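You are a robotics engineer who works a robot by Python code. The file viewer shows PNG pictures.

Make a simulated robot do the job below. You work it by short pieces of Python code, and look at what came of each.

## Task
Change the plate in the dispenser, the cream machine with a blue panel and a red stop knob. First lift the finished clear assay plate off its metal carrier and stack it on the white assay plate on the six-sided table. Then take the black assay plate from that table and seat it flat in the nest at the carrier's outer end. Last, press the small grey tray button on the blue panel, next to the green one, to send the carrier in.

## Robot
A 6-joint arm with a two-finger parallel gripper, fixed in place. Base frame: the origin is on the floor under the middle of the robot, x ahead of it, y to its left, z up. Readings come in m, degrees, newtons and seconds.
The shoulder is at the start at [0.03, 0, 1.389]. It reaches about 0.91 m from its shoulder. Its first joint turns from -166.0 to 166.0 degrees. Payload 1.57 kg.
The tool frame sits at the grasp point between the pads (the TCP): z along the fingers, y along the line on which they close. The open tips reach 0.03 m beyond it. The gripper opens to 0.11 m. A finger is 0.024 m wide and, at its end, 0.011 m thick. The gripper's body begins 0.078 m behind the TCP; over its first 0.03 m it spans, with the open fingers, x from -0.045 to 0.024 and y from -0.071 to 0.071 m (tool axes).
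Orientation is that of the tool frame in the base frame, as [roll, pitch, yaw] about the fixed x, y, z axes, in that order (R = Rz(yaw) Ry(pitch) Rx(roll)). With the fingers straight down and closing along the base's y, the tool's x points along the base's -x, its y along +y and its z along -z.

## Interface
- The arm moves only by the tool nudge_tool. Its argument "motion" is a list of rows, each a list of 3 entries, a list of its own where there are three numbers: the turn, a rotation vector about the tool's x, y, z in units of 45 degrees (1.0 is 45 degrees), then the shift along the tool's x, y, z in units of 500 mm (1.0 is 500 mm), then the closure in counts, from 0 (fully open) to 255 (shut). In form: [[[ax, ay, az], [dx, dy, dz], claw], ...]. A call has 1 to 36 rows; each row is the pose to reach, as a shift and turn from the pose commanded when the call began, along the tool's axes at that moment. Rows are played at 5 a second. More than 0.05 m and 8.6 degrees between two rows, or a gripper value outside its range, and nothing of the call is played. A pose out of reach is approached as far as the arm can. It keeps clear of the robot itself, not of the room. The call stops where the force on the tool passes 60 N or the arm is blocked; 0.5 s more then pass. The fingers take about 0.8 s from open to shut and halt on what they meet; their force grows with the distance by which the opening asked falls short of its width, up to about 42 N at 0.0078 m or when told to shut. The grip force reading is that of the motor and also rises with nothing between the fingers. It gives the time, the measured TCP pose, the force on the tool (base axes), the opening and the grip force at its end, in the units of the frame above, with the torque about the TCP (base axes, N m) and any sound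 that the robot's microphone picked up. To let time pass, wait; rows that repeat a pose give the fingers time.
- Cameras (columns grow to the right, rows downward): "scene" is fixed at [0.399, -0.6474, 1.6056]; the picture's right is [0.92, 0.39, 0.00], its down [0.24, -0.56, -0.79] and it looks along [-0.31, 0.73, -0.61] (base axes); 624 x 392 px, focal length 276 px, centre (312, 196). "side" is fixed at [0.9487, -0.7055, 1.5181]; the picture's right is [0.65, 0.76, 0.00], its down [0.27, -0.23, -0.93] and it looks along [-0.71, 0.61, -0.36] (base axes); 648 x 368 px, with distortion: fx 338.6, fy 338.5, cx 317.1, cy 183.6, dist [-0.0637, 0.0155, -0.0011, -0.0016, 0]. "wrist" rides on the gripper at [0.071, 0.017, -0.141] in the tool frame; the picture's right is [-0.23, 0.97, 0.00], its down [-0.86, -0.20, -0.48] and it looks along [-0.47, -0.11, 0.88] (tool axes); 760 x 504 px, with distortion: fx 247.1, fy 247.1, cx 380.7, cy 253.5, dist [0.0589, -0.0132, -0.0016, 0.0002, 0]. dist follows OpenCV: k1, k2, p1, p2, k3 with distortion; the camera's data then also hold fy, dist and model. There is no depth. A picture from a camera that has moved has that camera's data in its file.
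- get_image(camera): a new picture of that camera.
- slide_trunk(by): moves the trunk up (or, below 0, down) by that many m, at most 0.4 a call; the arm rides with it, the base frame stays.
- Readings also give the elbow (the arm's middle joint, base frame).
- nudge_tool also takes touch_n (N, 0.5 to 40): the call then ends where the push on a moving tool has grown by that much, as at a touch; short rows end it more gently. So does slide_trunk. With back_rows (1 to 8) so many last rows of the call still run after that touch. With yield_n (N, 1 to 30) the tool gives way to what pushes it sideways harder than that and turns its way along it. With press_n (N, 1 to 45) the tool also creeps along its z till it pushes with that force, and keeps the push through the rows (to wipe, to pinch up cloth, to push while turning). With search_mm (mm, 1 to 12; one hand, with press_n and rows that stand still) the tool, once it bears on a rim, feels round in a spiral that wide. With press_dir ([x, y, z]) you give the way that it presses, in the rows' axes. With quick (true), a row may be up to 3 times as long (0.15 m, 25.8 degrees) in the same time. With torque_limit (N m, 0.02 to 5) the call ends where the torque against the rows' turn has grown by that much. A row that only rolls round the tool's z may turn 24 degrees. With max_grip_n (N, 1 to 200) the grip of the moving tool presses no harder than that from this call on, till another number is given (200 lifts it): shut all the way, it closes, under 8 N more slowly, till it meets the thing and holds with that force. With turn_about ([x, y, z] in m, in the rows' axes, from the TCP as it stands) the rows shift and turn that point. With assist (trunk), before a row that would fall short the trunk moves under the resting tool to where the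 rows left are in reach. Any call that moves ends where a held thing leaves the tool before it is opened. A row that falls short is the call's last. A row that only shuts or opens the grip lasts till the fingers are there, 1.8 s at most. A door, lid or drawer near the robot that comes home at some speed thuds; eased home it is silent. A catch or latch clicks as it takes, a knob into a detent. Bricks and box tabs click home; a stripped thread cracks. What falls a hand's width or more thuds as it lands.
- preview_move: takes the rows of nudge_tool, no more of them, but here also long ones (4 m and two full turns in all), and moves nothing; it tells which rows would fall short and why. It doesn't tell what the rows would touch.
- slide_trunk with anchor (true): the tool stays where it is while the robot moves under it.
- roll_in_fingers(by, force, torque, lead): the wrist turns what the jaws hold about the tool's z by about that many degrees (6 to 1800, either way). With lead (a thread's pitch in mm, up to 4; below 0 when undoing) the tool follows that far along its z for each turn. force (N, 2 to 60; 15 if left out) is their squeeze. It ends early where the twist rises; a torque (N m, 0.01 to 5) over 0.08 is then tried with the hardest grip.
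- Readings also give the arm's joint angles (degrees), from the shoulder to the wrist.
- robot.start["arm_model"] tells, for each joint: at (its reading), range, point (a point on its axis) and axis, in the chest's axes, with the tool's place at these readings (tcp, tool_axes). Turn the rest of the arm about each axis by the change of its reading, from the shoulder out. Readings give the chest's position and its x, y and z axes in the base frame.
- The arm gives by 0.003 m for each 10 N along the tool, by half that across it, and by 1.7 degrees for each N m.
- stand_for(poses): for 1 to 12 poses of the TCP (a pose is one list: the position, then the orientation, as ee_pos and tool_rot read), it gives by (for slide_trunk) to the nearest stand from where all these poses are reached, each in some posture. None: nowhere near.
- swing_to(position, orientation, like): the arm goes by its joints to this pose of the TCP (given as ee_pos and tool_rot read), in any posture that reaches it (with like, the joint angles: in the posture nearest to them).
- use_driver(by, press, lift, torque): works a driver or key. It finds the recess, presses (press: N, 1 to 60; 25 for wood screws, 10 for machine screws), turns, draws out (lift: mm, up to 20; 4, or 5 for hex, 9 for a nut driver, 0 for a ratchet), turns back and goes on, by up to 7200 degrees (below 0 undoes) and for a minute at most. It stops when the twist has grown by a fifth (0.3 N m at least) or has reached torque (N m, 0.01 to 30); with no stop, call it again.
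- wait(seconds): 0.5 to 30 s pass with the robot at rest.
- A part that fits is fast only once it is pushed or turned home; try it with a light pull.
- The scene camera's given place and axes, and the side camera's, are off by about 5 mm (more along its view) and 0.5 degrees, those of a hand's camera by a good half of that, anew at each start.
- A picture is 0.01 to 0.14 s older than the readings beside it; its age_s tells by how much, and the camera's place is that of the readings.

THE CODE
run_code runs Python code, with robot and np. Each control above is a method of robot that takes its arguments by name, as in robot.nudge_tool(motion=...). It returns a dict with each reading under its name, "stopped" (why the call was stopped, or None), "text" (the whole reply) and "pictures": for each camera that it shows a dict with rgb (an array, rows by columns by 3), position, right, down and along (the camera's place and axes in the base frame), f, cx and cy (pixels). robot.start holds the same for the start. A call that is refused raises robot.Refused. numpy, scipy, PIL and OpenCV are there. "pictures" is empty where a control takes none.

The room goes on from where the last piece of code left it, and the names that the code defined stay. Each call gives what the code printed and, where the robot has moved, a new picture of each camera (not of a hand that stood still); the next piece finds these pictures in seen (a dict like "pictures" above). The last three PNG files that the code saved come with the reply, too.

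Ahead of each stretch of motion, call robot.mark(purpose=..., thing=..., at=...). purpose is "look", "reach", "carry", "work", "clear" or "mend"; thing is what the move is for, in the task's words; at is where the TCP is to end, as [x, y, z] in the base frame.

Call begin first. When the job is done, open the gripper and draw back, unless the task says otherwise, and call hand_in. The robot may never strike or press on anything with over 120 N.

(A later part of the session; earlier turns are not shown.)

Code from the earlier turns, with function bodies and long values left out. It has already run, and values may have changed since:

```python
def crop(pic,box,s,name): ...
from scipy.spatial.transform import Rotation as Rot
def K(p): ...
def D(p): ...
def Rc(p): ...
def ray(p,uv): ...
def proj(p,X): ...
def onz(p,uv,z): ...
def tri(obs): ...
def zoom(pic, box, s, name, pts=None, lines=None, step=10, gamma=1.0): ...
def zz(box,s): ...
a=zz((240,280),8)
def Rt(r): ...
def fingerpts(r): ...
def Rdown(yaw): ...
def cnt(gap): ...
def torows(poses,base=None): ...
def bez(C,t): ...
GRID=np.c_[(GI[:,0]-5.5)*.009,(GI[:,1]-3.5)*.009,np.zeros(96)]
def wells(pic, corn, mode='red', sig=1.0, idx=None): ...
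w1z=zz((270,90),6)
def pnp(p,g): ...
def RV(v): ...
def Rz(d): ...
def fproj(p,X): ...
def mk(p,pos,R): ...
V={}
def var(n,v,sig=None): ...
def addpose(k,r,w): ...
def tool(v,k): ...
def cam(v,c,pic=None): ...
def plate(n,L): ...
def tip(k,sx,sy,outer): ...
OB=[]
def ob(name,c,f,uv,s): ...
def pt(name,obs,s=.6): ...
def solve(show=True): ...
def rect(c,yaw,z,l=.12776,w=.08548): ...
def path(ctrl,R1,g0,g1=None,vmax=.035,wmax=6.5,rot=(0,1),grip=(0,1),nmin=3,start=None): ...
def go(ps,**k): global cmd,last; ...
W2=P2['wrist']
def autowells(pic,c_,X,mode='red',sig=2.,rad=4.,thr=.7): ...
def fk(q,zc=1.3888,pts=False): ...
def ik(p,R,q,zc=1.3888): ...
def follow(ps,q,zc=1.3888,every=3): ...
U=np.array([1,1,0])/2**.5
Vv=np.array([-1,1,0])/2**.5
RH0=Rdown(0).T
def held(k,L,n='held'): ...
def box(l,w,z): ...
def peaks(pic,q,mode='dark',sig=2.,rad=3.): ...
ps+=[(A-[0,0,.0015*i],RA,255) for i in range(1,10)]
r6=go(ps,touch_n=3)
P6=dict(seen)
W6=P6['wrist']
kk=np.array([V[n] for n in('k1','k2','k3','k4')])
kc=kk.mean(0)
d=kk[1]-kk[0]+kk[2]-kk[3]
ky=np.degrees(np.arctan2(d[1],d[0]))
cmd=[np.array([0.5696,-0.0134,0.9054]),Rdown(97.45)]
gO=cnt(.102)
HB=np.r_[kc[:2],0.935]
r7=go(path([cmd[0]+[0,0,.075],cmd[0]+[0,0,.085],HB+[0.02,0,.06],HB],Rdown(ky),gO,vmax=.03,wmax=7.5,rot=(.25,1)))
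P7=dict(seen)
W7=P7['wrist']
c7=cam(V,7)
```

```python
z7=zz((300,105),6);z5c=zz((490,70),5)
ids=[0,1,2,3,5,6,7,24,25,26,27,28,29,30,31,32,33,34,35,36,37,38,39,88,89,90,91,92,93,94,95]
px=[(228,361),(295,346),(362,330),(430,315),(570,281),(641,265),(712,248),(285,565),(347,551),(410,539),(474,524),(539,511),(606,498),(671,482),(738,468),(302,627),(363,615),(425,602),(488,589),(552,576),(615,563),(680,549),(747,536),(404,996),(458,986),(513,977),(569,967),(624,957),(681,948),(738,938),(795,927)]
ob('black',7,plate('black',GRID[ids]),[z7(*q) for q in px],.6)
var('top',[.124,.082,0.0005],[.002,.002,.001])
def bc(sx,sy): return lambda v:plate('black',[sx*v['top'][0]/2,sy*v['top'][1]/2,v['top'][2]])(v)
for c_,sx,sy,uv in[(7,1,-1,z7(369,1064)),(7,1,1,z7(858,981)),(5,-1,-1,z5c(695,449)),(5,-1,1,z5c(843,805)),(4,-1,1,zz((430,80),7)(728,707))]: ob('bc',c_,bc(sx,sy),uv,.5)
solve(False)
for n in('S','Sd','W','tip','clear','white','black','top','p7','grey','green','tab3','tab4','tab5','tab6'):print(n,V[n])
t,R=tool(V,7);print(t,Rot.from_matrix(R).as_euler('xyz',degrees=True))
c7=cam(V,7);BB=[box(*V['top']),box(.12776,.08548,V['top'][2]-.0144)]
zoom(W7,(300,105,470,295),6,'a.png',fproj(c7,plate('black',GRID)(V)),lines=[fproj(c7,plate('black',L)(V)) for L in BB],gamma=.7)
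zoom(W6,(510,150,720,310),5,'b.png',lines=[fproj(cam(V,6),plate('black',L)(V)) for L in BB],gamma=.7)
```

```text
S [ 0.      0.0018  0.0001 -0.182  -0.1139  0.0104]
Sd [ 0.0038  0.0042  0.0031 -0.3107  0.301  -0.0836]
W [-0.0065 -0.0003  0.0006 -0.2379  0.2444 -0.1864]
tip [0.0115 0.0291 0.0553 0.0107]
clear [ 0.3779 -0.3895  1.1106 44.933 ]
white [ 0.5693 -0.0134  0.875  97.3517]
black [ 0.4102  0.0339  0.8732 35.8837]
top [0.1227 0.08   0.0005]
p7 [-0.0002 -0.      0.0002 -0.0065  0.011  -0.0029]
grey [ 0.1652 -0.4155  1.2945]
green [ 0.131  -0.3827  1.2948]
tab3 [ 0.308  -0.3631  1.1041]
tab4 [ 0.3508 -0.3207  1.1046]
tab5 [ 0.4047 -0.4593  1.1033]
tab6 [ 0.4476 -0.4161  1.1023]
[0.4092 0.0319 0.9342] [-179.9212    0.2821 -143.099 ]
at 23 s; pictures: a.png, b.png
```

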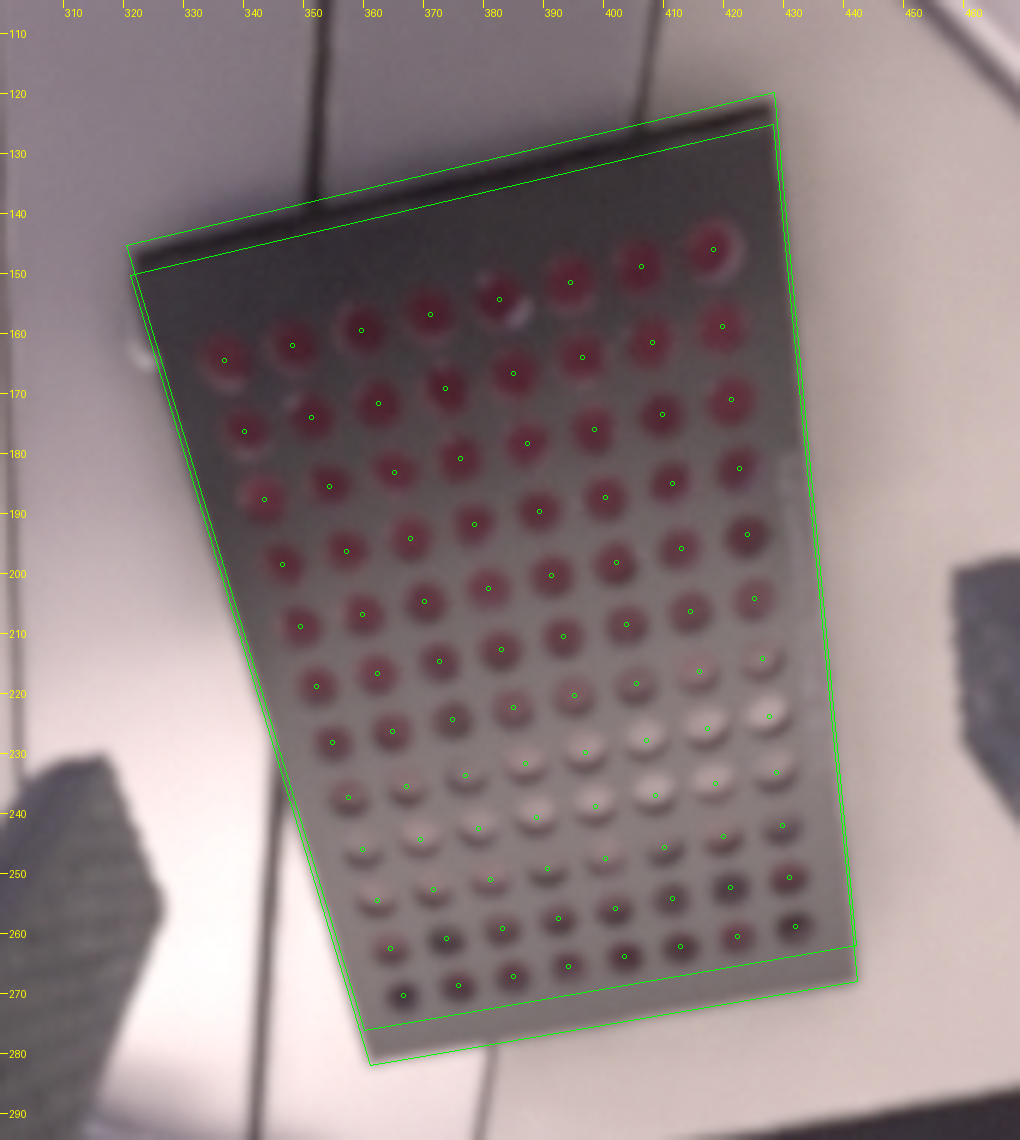

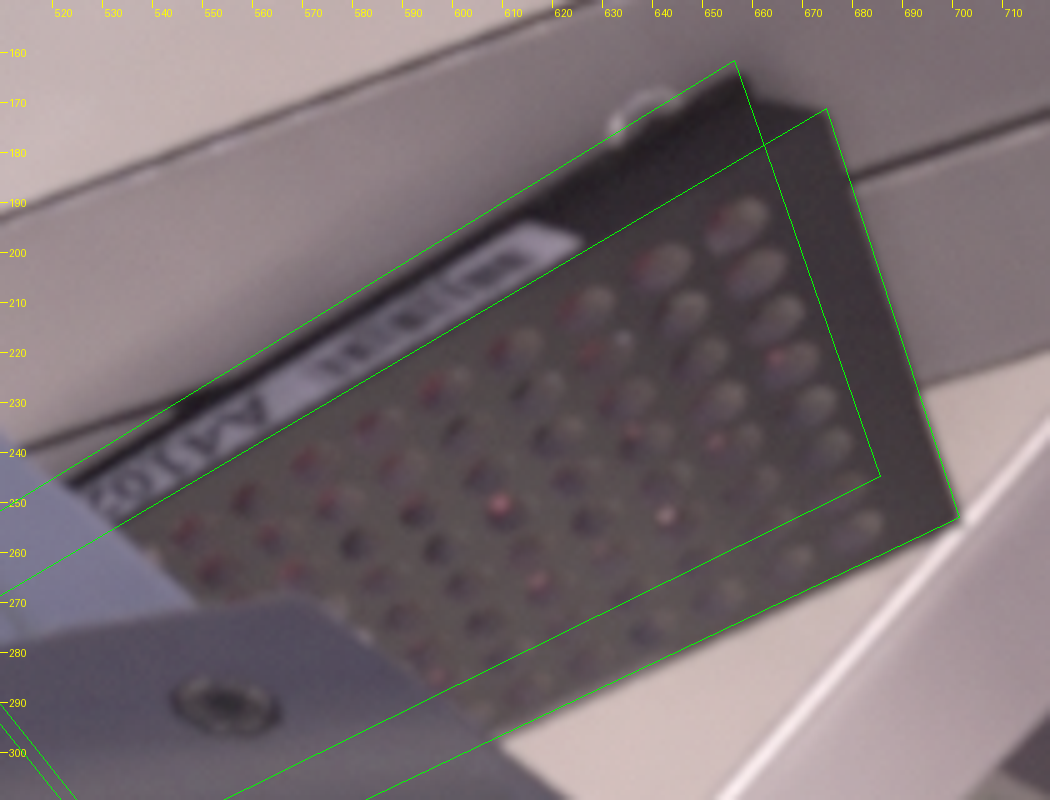

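```python
cmd=[t.copy(),R.copy()]
Bk=np.r_[V['black'][:2],0.8932]
r8=go(path([Bk+[0,0,.025],Bk],Rdown(V['black'][3]),gO,vmax=.013))
assert not r8['stopped'] and abs(r8['contact_force'][2])<3
r9=go([(cmd[0],cmd[1],255)],max_grip_n=20)
```

```text
clock: 24.8
ee_pos: [0.4123, 0.0335, 0.8936]
tool_rot: [179.9, -0.5, -143.9]
contact_force: [0.0, -1.1, -0.4]
wrist_torque: [0.0, 0.0, -0.02]
finger_gap: 0.1017
gripper_force: 0.1
joint angles: [-5.1, 40.7, 0.0, 121.0, -5.9, 21.7, -36.1]
elbow: [0.2797, 0.0241, 1.4275]
joints allow a turn about the tool's z of: [210.0, -130.0]
trunk travel left (down, up): [-0.183, 0.407]
chest position: [0.0009, -0.0, 1.1904]
chest axes: [[1.0, 0.0, -0.0002], [0.0, 1.0, -0.0001], [0.0002, 0.0001, 1.0]]
stopped: None cmd [0.4102 0.0339 0.8932]
clock: 26.7
ee_pos: [0.4115, 0.0325, 0.8953]
tool_rot: [-180.0, -0.4, -143.9]
contact_force: [0.4, 0.9, 0.5]
mean force: [-0.09, 0.0, 0.12]
wrist_torque: [-0.02, 0.06, -0.01]
finger_gap: 0.0806
gripper_force: 19.6
joint angles: [-5.0, 40.6, 0.0, 121.3, -5.7, 21.5, -36.2]
elbow: [0.2789, 0.022, 1.4289]
joints allow a turn about the tool's z of: [210.0, -130.0]
trunk travel left (down, up): [-0.183, 0.407]
chest position: [0.0007, -0.0001, 1.1904]
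chest axes: [[1.0, 0.0, 0.0], [0.0, 1.0, 0.0], [0.0, 0.0, 1.0]]
stopped: None cmd [0.4102 0.0339 0.8932]
at 27 s; pictures: scene, wrist, side
```

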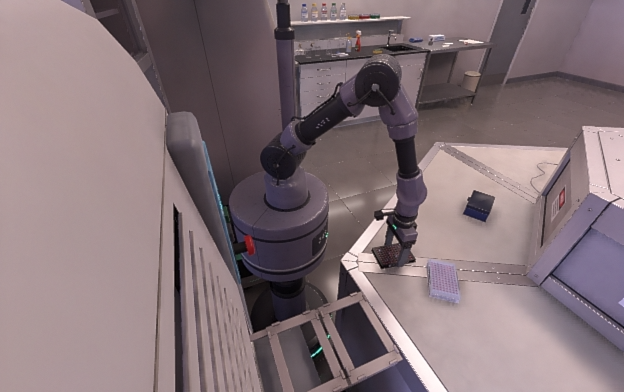

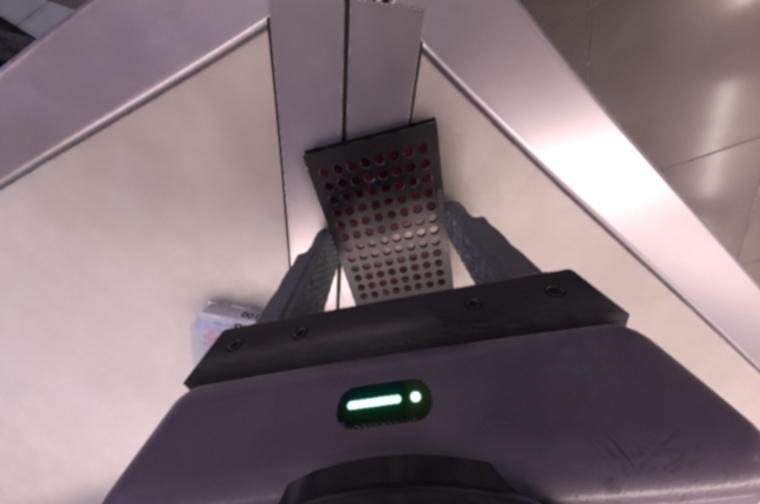

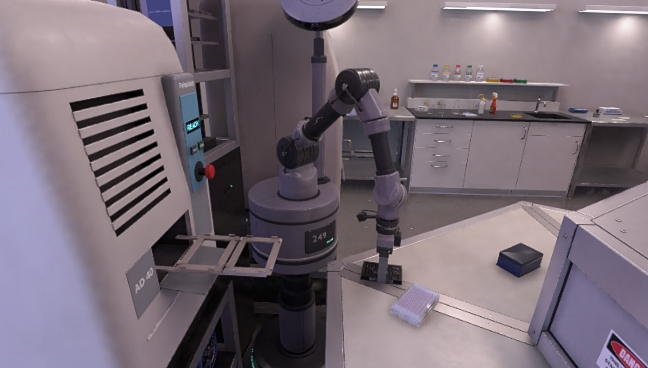

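```python
P9=dict(seen);W9=P9['wrist'];addpose(9,r9,W9)
# the truly commanded pose: old command followed by the same relative step
Ro=Rdown(ky);cmd=[HB+Ro@R.T@(Bk-t),Ro@R.T@cmd[1]];print(cmd[0],Rot.from_matrix(cmd[1]).as_euler('xyz',degrees=True))
t9,R9=tool(V,9);print(t9,Rot.from_matrix(R9).as_euler('xyz',degrees=True))
var('hb',np.r_[R9.T@(V['black'][:3]-t9),Rot.from_matrix(R9.T@Rz(V['black'][3])@RH0.T).as_rotvec(degrees=True)]);print(V['hb'])
c9=cam(V,9)
zoom(W9,(285,100,470,310),6,'a.png',fproj(c9,held(9,GRID,'hb')(V)),lines=[fproj(c9,held(9,L,'hb')(V)) for L in BB],gamma=.7)
N0=np.array([0.3778,-0.3897,1.17])
carry=path([cmd[0]+[0,0,.2],[.415,0.0,1.27],[.40,-.25,1.27],[N0[0],N0[1],1.25],N0],Rdown(-45),255,vmax=.034,rot=(.2,.88))
for p,R_,g_ in carry[::2]: print(p,round(Rot.from_matrix(R_).as_euler('xyz',degrees=True)[2],1))
follow(carry,r9['joint angles'],1.1904,every=6)
print(robot.preview_move(motion=torows(carry,cmd))['text'])
```

```text
[0.4112 0.0347 0.894 ] [ 179.9262   -0.2835 -143.9527]
[0.4116 0.0327 0.8947] [ 179.9019   -0.3409 -143.9373]
[ 0.0003  0.0017  0.0215  0.0975 -0.3411  0.1787]
[0.4112 0.0347 0.8957] -144.0
[0.4112 0.0346 0.9088] -144.0
[0.4113 0.034  0.9346] -144.0
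[0.4113 0.0316 0.972 ] -144.1
[0.4114 0.0251 1.0192] -146.8
[0.4112 0.0106 1.0733] -152.6
[ 0.4103 -0.017   1.1289] -161.0
[ 0.4081 -0.0607  1.1781] -171.4
[ 0.4046 -0.1176  1.2138] 177.2
[ 0.3999 -0.1801  1.2342] 165.6
[ 0.3945 -0.2417  1.2415] 154.8
[ 0.389  -0.2973  1.2381] 145.7
[ 0.3839 -0.3429  1.226 ] 139.1
[ 0.38   -0.3743  1.2063] 135.6
[ 0.3781 -0.3876  1.1846] 135.0
[ 0.3778 -0.3897  1.1717] 135.0
[0.411 0.035 0.896] [ -5.  40.   0. 121.  -6.  21. -36.] 0.0
[0.411 0.032 0.972] [ -5.  29.   0. 122.  -9.  34. -40.] 0.0
[ 0.41  -0.017  1.129] [  3.  11.   0. 114. -18.  65. -39.] 0.0
[ 0.4   -0.18   1.234] [ 26.  10.   0.  95. -27.  90. -38.] 0.0
[ 0.384 -0.343  1.226] [ 44.  24.   0.  76. -29.  96. -32.] 0.0
[ 0.378 -0.39   1.172] [ 48.  31.   0.  75. -26.  88. -29.] 0.0
[ 0.378 -0.39   1.17 ] [ 48.  31.   0.  75. -26.  88. -29.] 0.0
every row is in reach
at 27 s; pictures: scene, wrist, side, a.png
```

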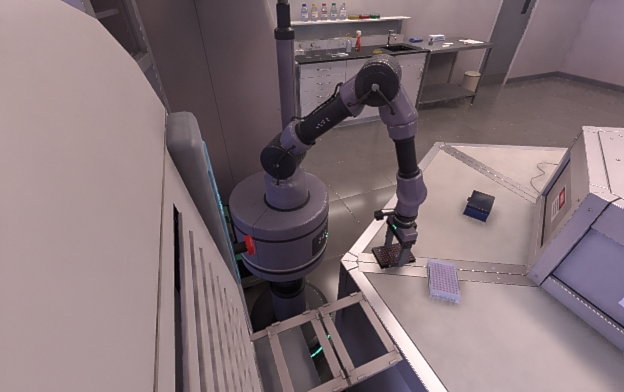

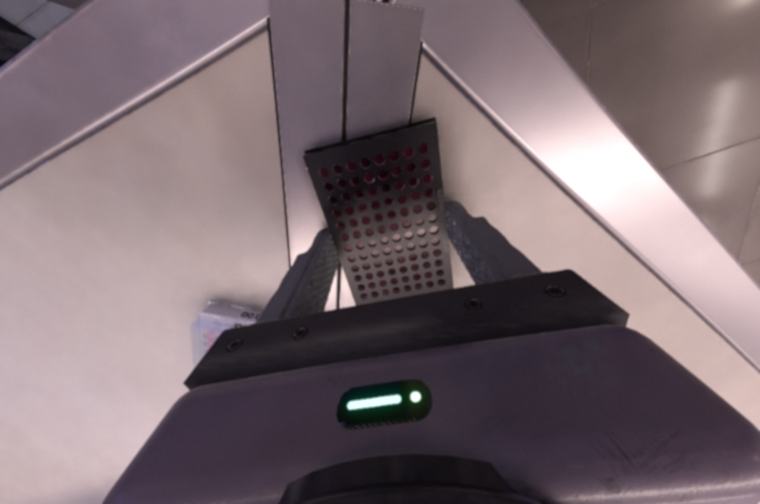

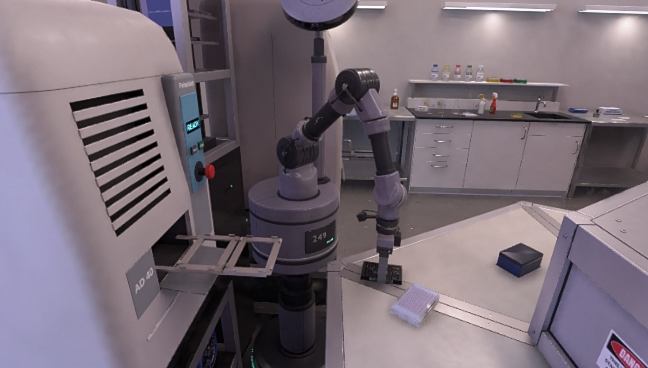

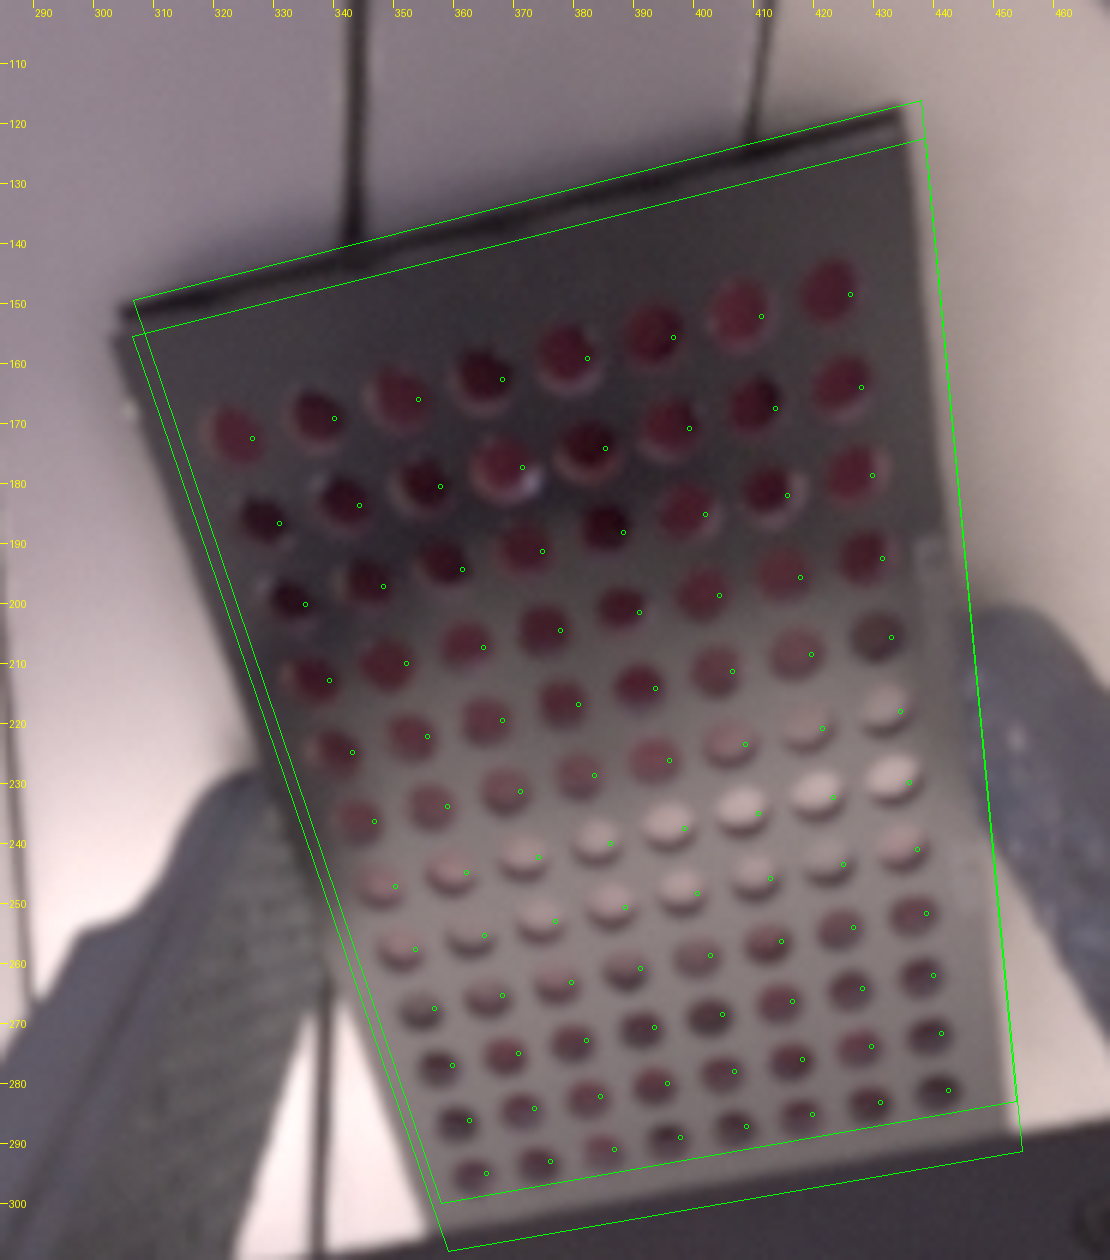

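```python
RN=Rz(135-(-143.9527)-360)@cmd[1]
N0=np.array([0.3778,-0.3897,1.163])
robot.mark(purpose='carry',thing='black assay plate',at=[0.3778,-0.3897,1.134])
r10=go(path([cmd[0]+[0,0,.2],[.415,0.0,1.27],[.40,-.25,1.27],[N0[0],N0[1],1.25],N0],RN,255,vmax=.034,rot=(.2,.88)))
```

```text
clock: 33.5
ee_pos: [0.3782, -0.3925, 1.1631]
tool_rot: [179.8, -0.3, 135.1]
contact_force: [-0.1, 0.7, -0.6]
wrist_torque: [-0.03, -0.03, 0.01]
finger_gap: 0.0806
gripper_force: 20.2
joint angles: [48.4, 31.7, 0.0, 75.2, -25.4, 87.3, -29.1]
elbow: [0.1713, -0.1571, 1.462]
joints allow a turn about the tool's z of: [200.0, -140.0]
trunk travel left (down, up): [-0.183, 0.407]
chest position: [0.0008, -0.0002, 1.1904]
chest axes: [[1.0, 0.0, 0.0], [0.0, 1.0, 0.0001], [0.0, -0.0001, 1.0]]
stopped: None cmd [ 0.3778 -0.3897  1.163 ]
at 33 s; pictures: scene, wrist, side
```

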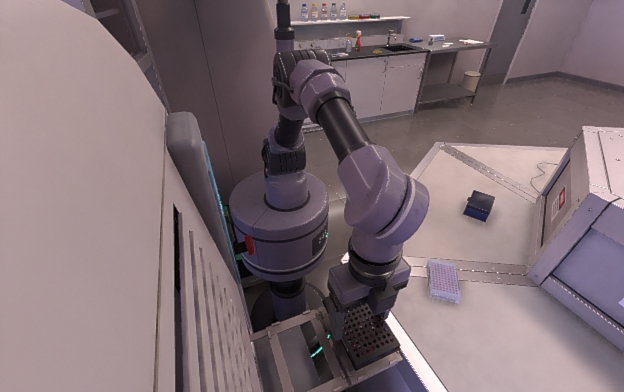

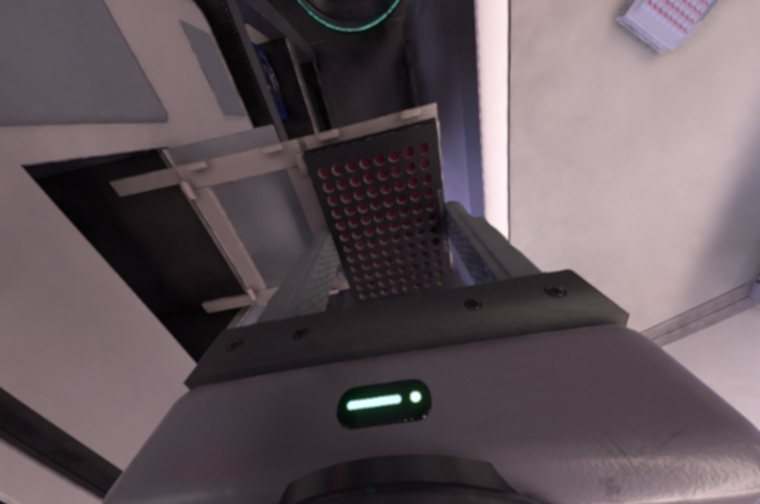

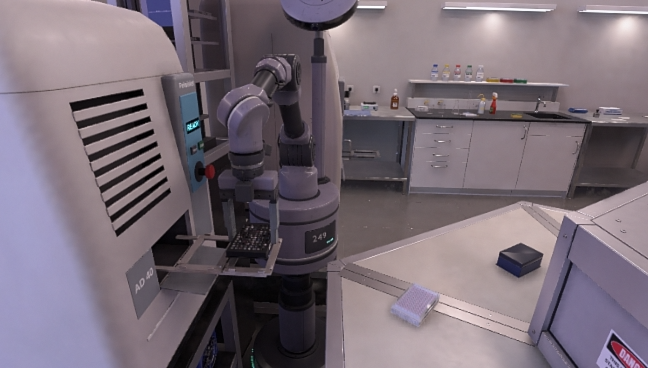

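```python
P10=dict(seen);W10=P10['wrist'];addpose(10,r10,W10)
var('nest',[0.3778,-0.3897,1.1036,44.95])   # x along u (short), y along v (long), z at tab tops
def tabs(off=0,eu=.0302,ev=.068,su=.047,sv=.054):
    out=[]
    for sx in(-1,1):
        for sy in(-1,1):
            out.append(box(.016,.004,0)+[sx*eu+off,sy*ev,0]);out.append(box(.004,.016,0)+[sx*su+off,sy*sv,0])
    return out
def nl(c_): return [fproj(c_,plate('nest',L)(V)) for L in tabs()+tabs(-.1015)]
c10=cam(V,10)
zoom(W10,(270,90,460,200),7,'a.png',lines=nl(c10),gamma=.8)
zoom(W10,(270,90,460,200),7,'b.png',gamma=.8)
zoom(W2,(260,100,520,320),5,'c.png',lines=nl(cam(V,2)))
```

```text
at 33 s; pictures: a.png, b.png, c.png
```

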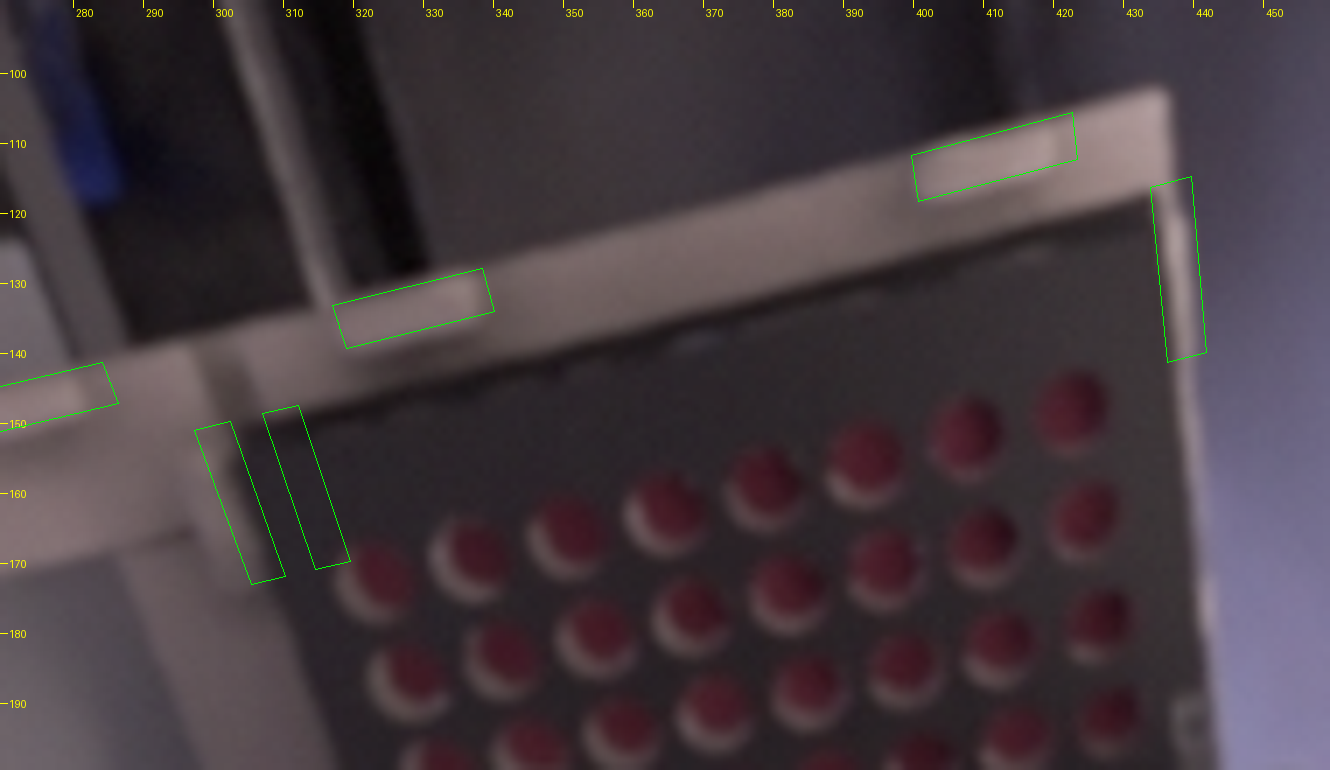

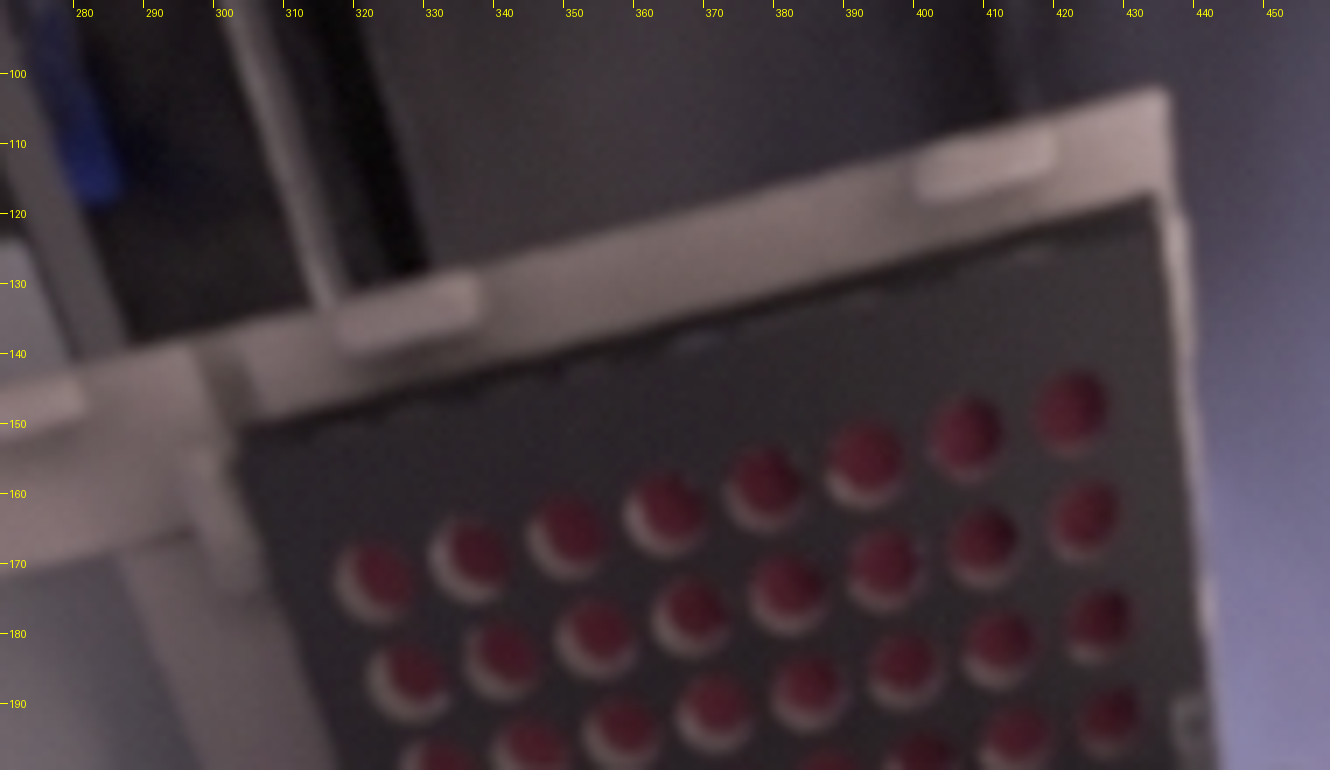

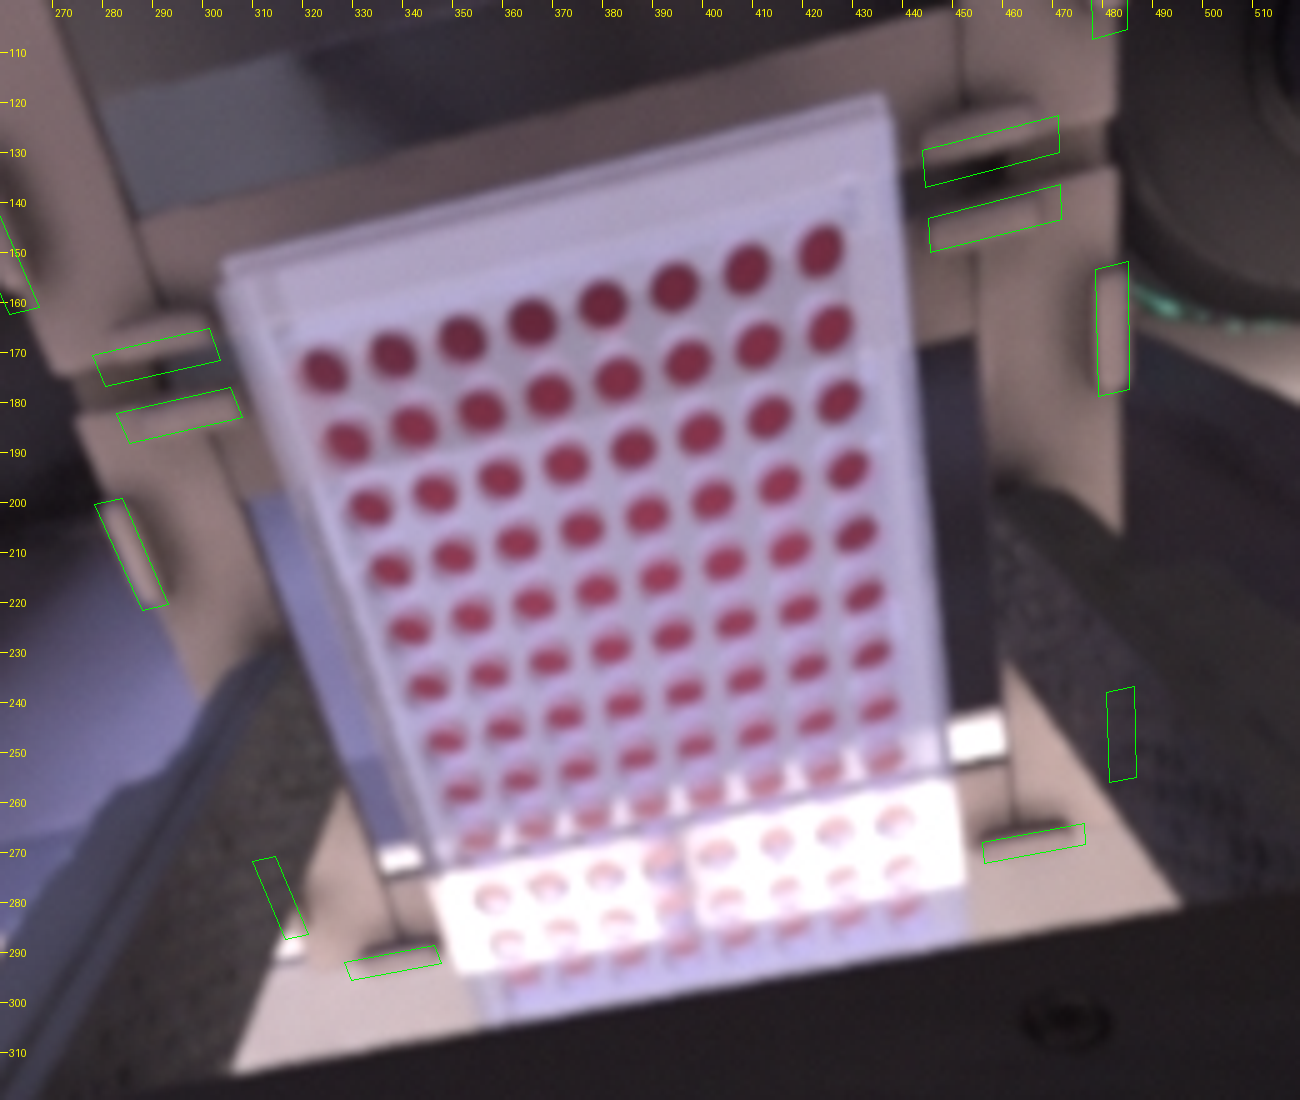

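```python
var('tb',[.0302,.068,.047,.053,-.1035],[.002]*5)
def et(sx,sy,k=0): return lambda v:plate('nest',[sx*v['tb'][0]+k*v['tb'][4],sy*v['tb'][1],0])(v)
def st(sx,sy,k=0): return lambda v:plate('nest',[sx*v['tb'][2]+k*v['tb'][4],sy*v['tb'][3],0])(v)
z10=zz((270,90),7);z2=zz((260,100),5);z9=zz((285,100),6)
for c_,f,uv in[(10,et(-1,1),z10(408,310)),(10,et(1,1),z10(985,163)),(10,st(1,1,1),z10(218,524)),
 (2,et(-1,1),z2(1112,331)),(2,et(-1,-1),z2(132,553)),(2,st(-1,1),z2(985,224)),(2,st(-1,-1),z2(190,414)),(2,st(1,1,1),z2(979,136)),(2,st(1,-1,1),z2(161,340)),
 (1,et(-1,1),w1z(1103,393)),(1,et(1,1),w1z(1129,773)),(1,et(-1,-1),w1z(235,602)),(1,et(1,-1),w1z(360,932)),
 ('S',et(-1,1),a(692,195)),('S',et(1,1),a(908,111)),('S',et(-1,-1),a(975,775)),('S',et(1,-1),a(1226,653)),('S',et(-1,1,1),a(287,352)),('S',et(1,1,1),a(531,256))]:
    ob('nest',c_,f,uv,.5)
ids=[0,1,2,3,4,5,6,7,24,25,26,27,28,29,30,31,72,73,74,75,76,77,78,79,88,89,90,91,92,93,94,95]
px=[(237,435),(318,416),(400,397),(484,376),(568,355),(655,333),(741,313),(829,290),(313,679),(388,664),(466,646),(544,629),(622,609),(702,592),(783,574),(864,557),(439,1067),(505,1056),(572,1043),(640,1030),(709,1017),(779,1004),(850,991),(921,978),(473,1175),(537,1164),(601,1152),(667,1140),(733,1128),(800,1117),(869,1105),(937,1093)]
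ob('hb',9,held(9,GRID[ids],'hb'),[z9(*q) for q in px],.6)
solve(False)
for n in('W','clear','nest','tb','hb','held','p1','p2','p10'):print(n,V[n])
def report(k):
    hc=held(k,[0,0,-.0137],'hb')(V)[0];Rp=tool(V,k)[1]@RV(V['hb'][3:])@RH0
    e=Rot.from_matrix(Rp).as_euler('xyz',degrees=True)
    print('tool',tool(V,k)[0],'plate bottom',hc,'euler',e,'offset u,v',(hc-V['nest'][:3])@U,(hc-V['nest'][:3])@Vv);return hc,e
hc,e=report(10)
print([(nm,c_,np.round((fproj(cam(V,c_),f(V))-uv).mean(0),1).tolist()) for nm,c_,f,uv,s_ in OB if nm in('nest','hb')])
cS,cSd=cam(V,'S'),cam(V,'Sd')
zoom(P10['scene'],(315,290,415,392),10,'a.png',fproj(cS,held(10,GRID,'hb')(V)),lines=[fproj(cS,held(10,L,'hb')(V)) for L in BB],gamma=.7)
zoom(P10['side'],(205,205,305,290),11,'b.png',lines=[fproj(cSd,held(10,L,'hb')(V)) for L in BB],gamma=.7)
zoom(W10,(285,100,470,310),5,'c.png',fproj(cam(V,10),held(10,GRID,'hb')(V)),lines=[fproj(cam(V,10),held(10,L,'hb')(V)) for L in BB],gamma=.7)
```

```text
W [-0.0064 -0.0003  0.0002 -0.2385  0.2375 -0.1697]
clear [ 0.3776 -0.3896  1.1109 44.9131]
nest [ 0.3774 -0.3899  1.1037 44.9245]
tb [ 0.0302  0.0681  0.0467  0.0528 -0.1032]
hb [ 0.0011  0.      0.0211 -0.1954 -1.3214  0.0806]
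held [0.0003 0.0001 0.0212 0.0416 0.3875 0.1009]
p1 [-0.0003  0.0001  0.0004  0.0276 -0.0384  0.0095]
p2 [ 0.0004 -0.0002  0.0004  0.0188 -0.0332  0.0007]
p10 [ 0.0002  0.0003 -0.0001  0.0074 -0.007   0.0081]
tool [ 0.3782 -0.3918  1.1631] plate bottom [ 0.3777 -0.391   1.1283] euler [  0.4223  -1.064  -45.0149] offset u,v -0.0006195803417797646 -0.000959252505391693
[('nest', 10, [-0.3, 0.2]), ('nest', 10, [0.0, -0.3]), ('nest', 10, [0.4, -0.0]), ('nest', 2, [0.2, -0.2]), ('nest', 2, [0.2, 0.3]), ('nest', 2, [-0.1, -0.1]), ('nest', 2, [-0.0, 0.1]), ('nest', 2, [0.1, -0.1]), ('nest', 2, [-0.1, -0.2]), ('nest', 1, [-0.2, 0.4]), ('nest', 1, [-0.0, -0.1]), ('nest', 1, [0.1, -0.3]), ('nest', 1, [-0.3, 0.1]), ('nest', 'S', [0.1, 0.1]), ('nest', 'S', [0.2, 0.3]), ('nest', 'S', [-0.2, -0.0]), ('nest', 'S', [-0.0, -0.1]), ('nest', 'S', [0.1, -0.3]), ('nest', 'S', [-0.1, 0.2]), ('hb', 9, [0.0, -0.0])]
at 33 s; pictures: a.png, b.png, c.png
```

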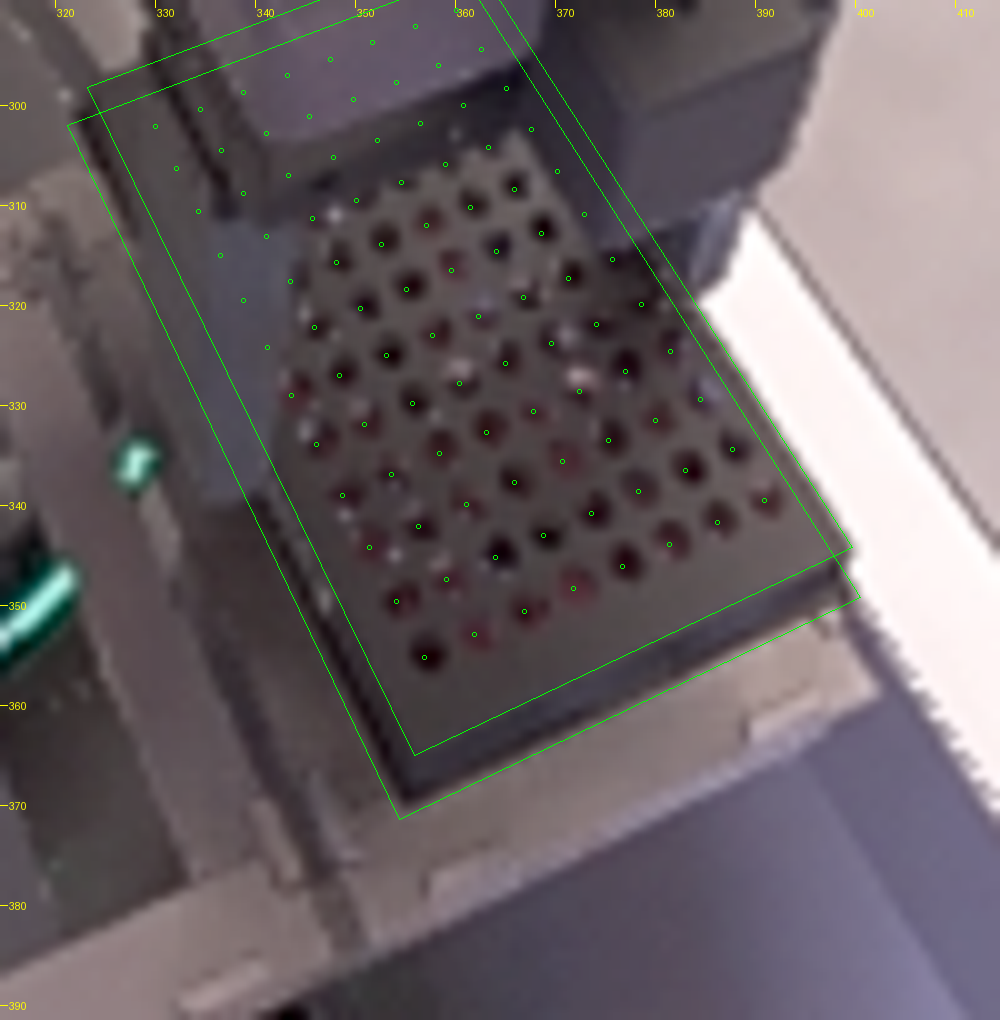

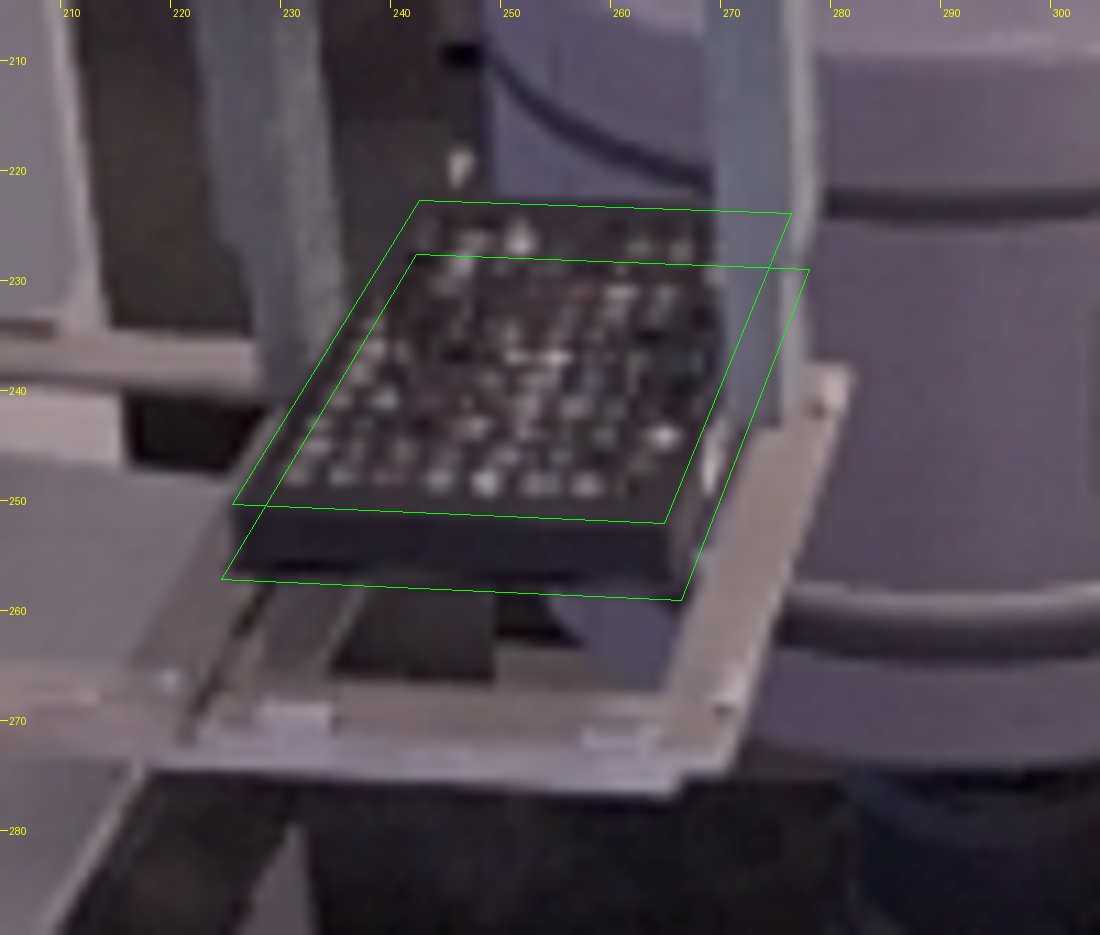

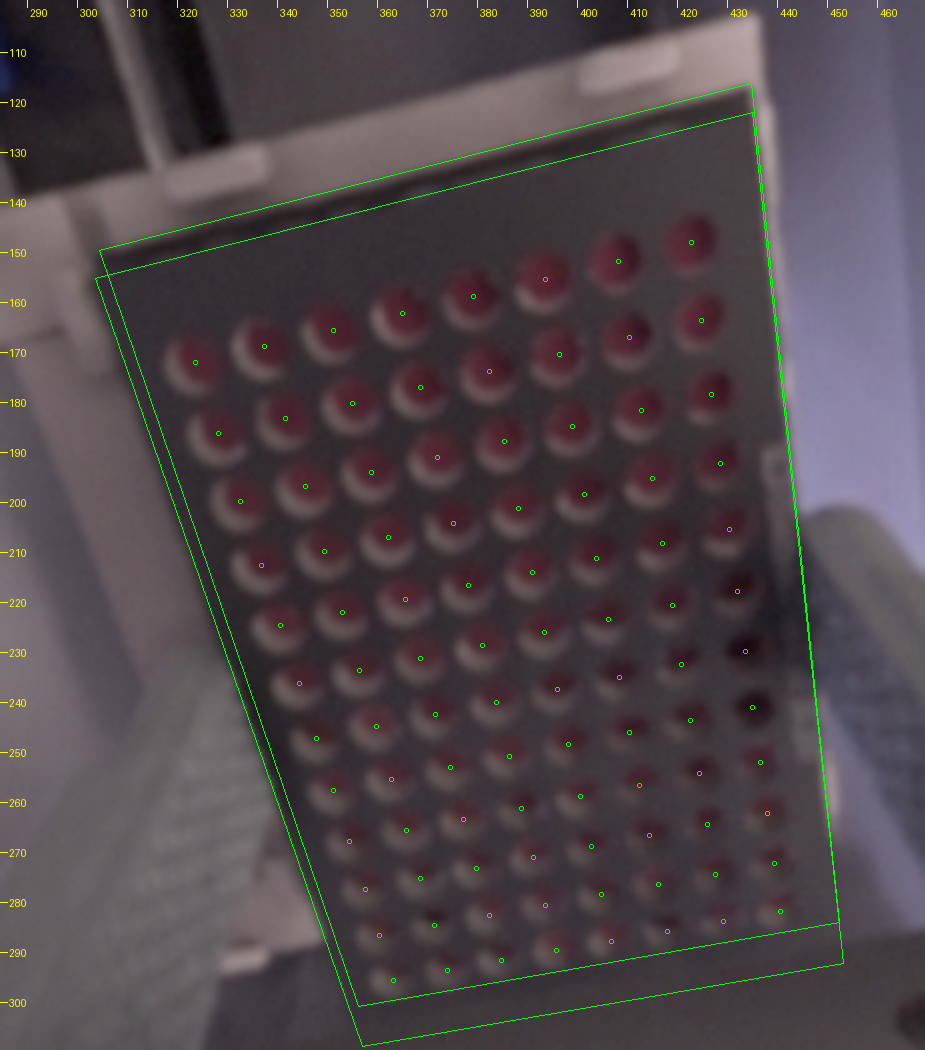

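```python
A=cmd[0]+U*.0004+Vv*.0008-[0,0,.020]
ps=path([A+[0,0,.006],A],cmd[1],255,vmax=.006)
ps+=[(A-[0,0,.0015*i],cmd[1],255) for i in range(1,13)]
r11=go(ps,touch_n=4)
```

```text
clock: 36.8
ee_pos: [0.3773, -0.3886, 1.1351]
tool_rot: [179.9, -0.3, 135.1]
contact_force: [0.5, -0.2, 0.9]
wrist_torque: [0.03, 0.05, -0.02]
finger_gap: 0.0806
gripper_force: 20.3
joint angles: [48.2, 32.5, 0.0, 79.1, -23.1, 81.4, -26.7]
elbow: [0.1727, -0.1603, 1.4597]
joints allow a turn about the tool's z of: [200.0, -140.0]
trunk travel left (down, up): [-0.183, 0.407]
chest position: [0.0007, -0.0001, 1.1904]
chest axes: [[1.0, 0.0, 0.0], [0.0, 1.0, 0.0], [0.0, 0.0, 1.0]]
stopped in row 14: the force on the tool changed by as much as was asked; the commanded pose now lies on the row's line, as far along as the tool got
stopped: stopped in row 14: the force on the tool changed by as much as was asked; the commanded pose now lies on the row's line, as far along as the tool got cmd [ 0.3773 -0.3886  1.1351]
at 37 s; pictures: scene, wrist, side
```

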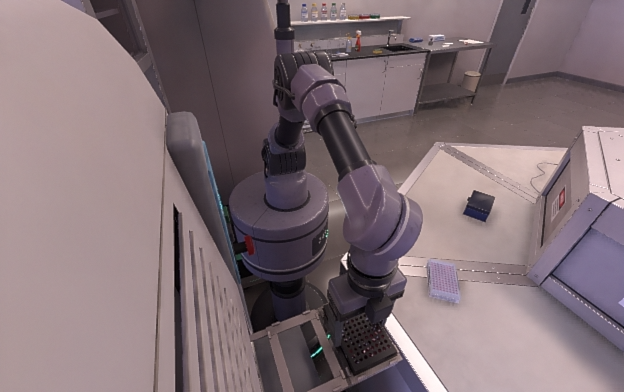

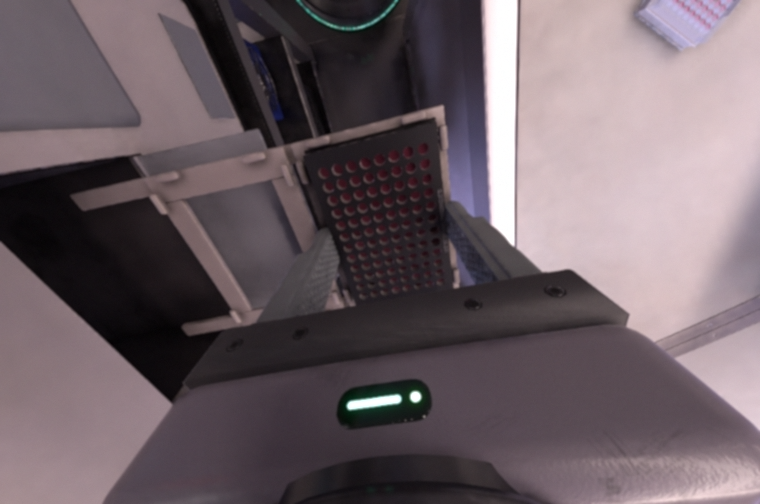

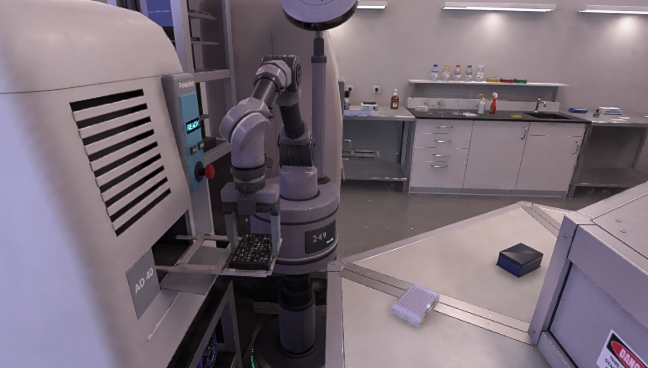

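```python
P11=dict(seen);W11=P11['wrist'];addpose(11,r11,W11);print(len(ps),ps[13][0]);report(11);print(fk(np.array(r11['joint angles']),1.1904)[0],fk(np.array(r10['joint angles']),1.1904)[0])
zoom(W11,(270,90,480,320),5,'a.png',fproj(cam(V,11),held(11,GRID,'hb')(V)),gamma=.7)
zoom(P11['scene'],(315,290,415,392),10,'b.png',gamma=.7)
zoom(P11['side'],(205,205,305,290),11,'c.png',gamma=.7)
```

```text
18 [ 0.3775 -0.3889  1.131 ]
tool [ 0.3781 -0.3891  1.1344] plate bottom [ 0.3775 -0.3882  1.0996] euler [  0.3345  -1.0334 -45.0025] offset u,v 0.0012374012682369799 0.00107847237645919
[ 0.3782 -0.3884  1.1345] [ 0.3781 -0.3913  1.163 ]
at 37 s; pictures: a.png, b.png, c.png
```

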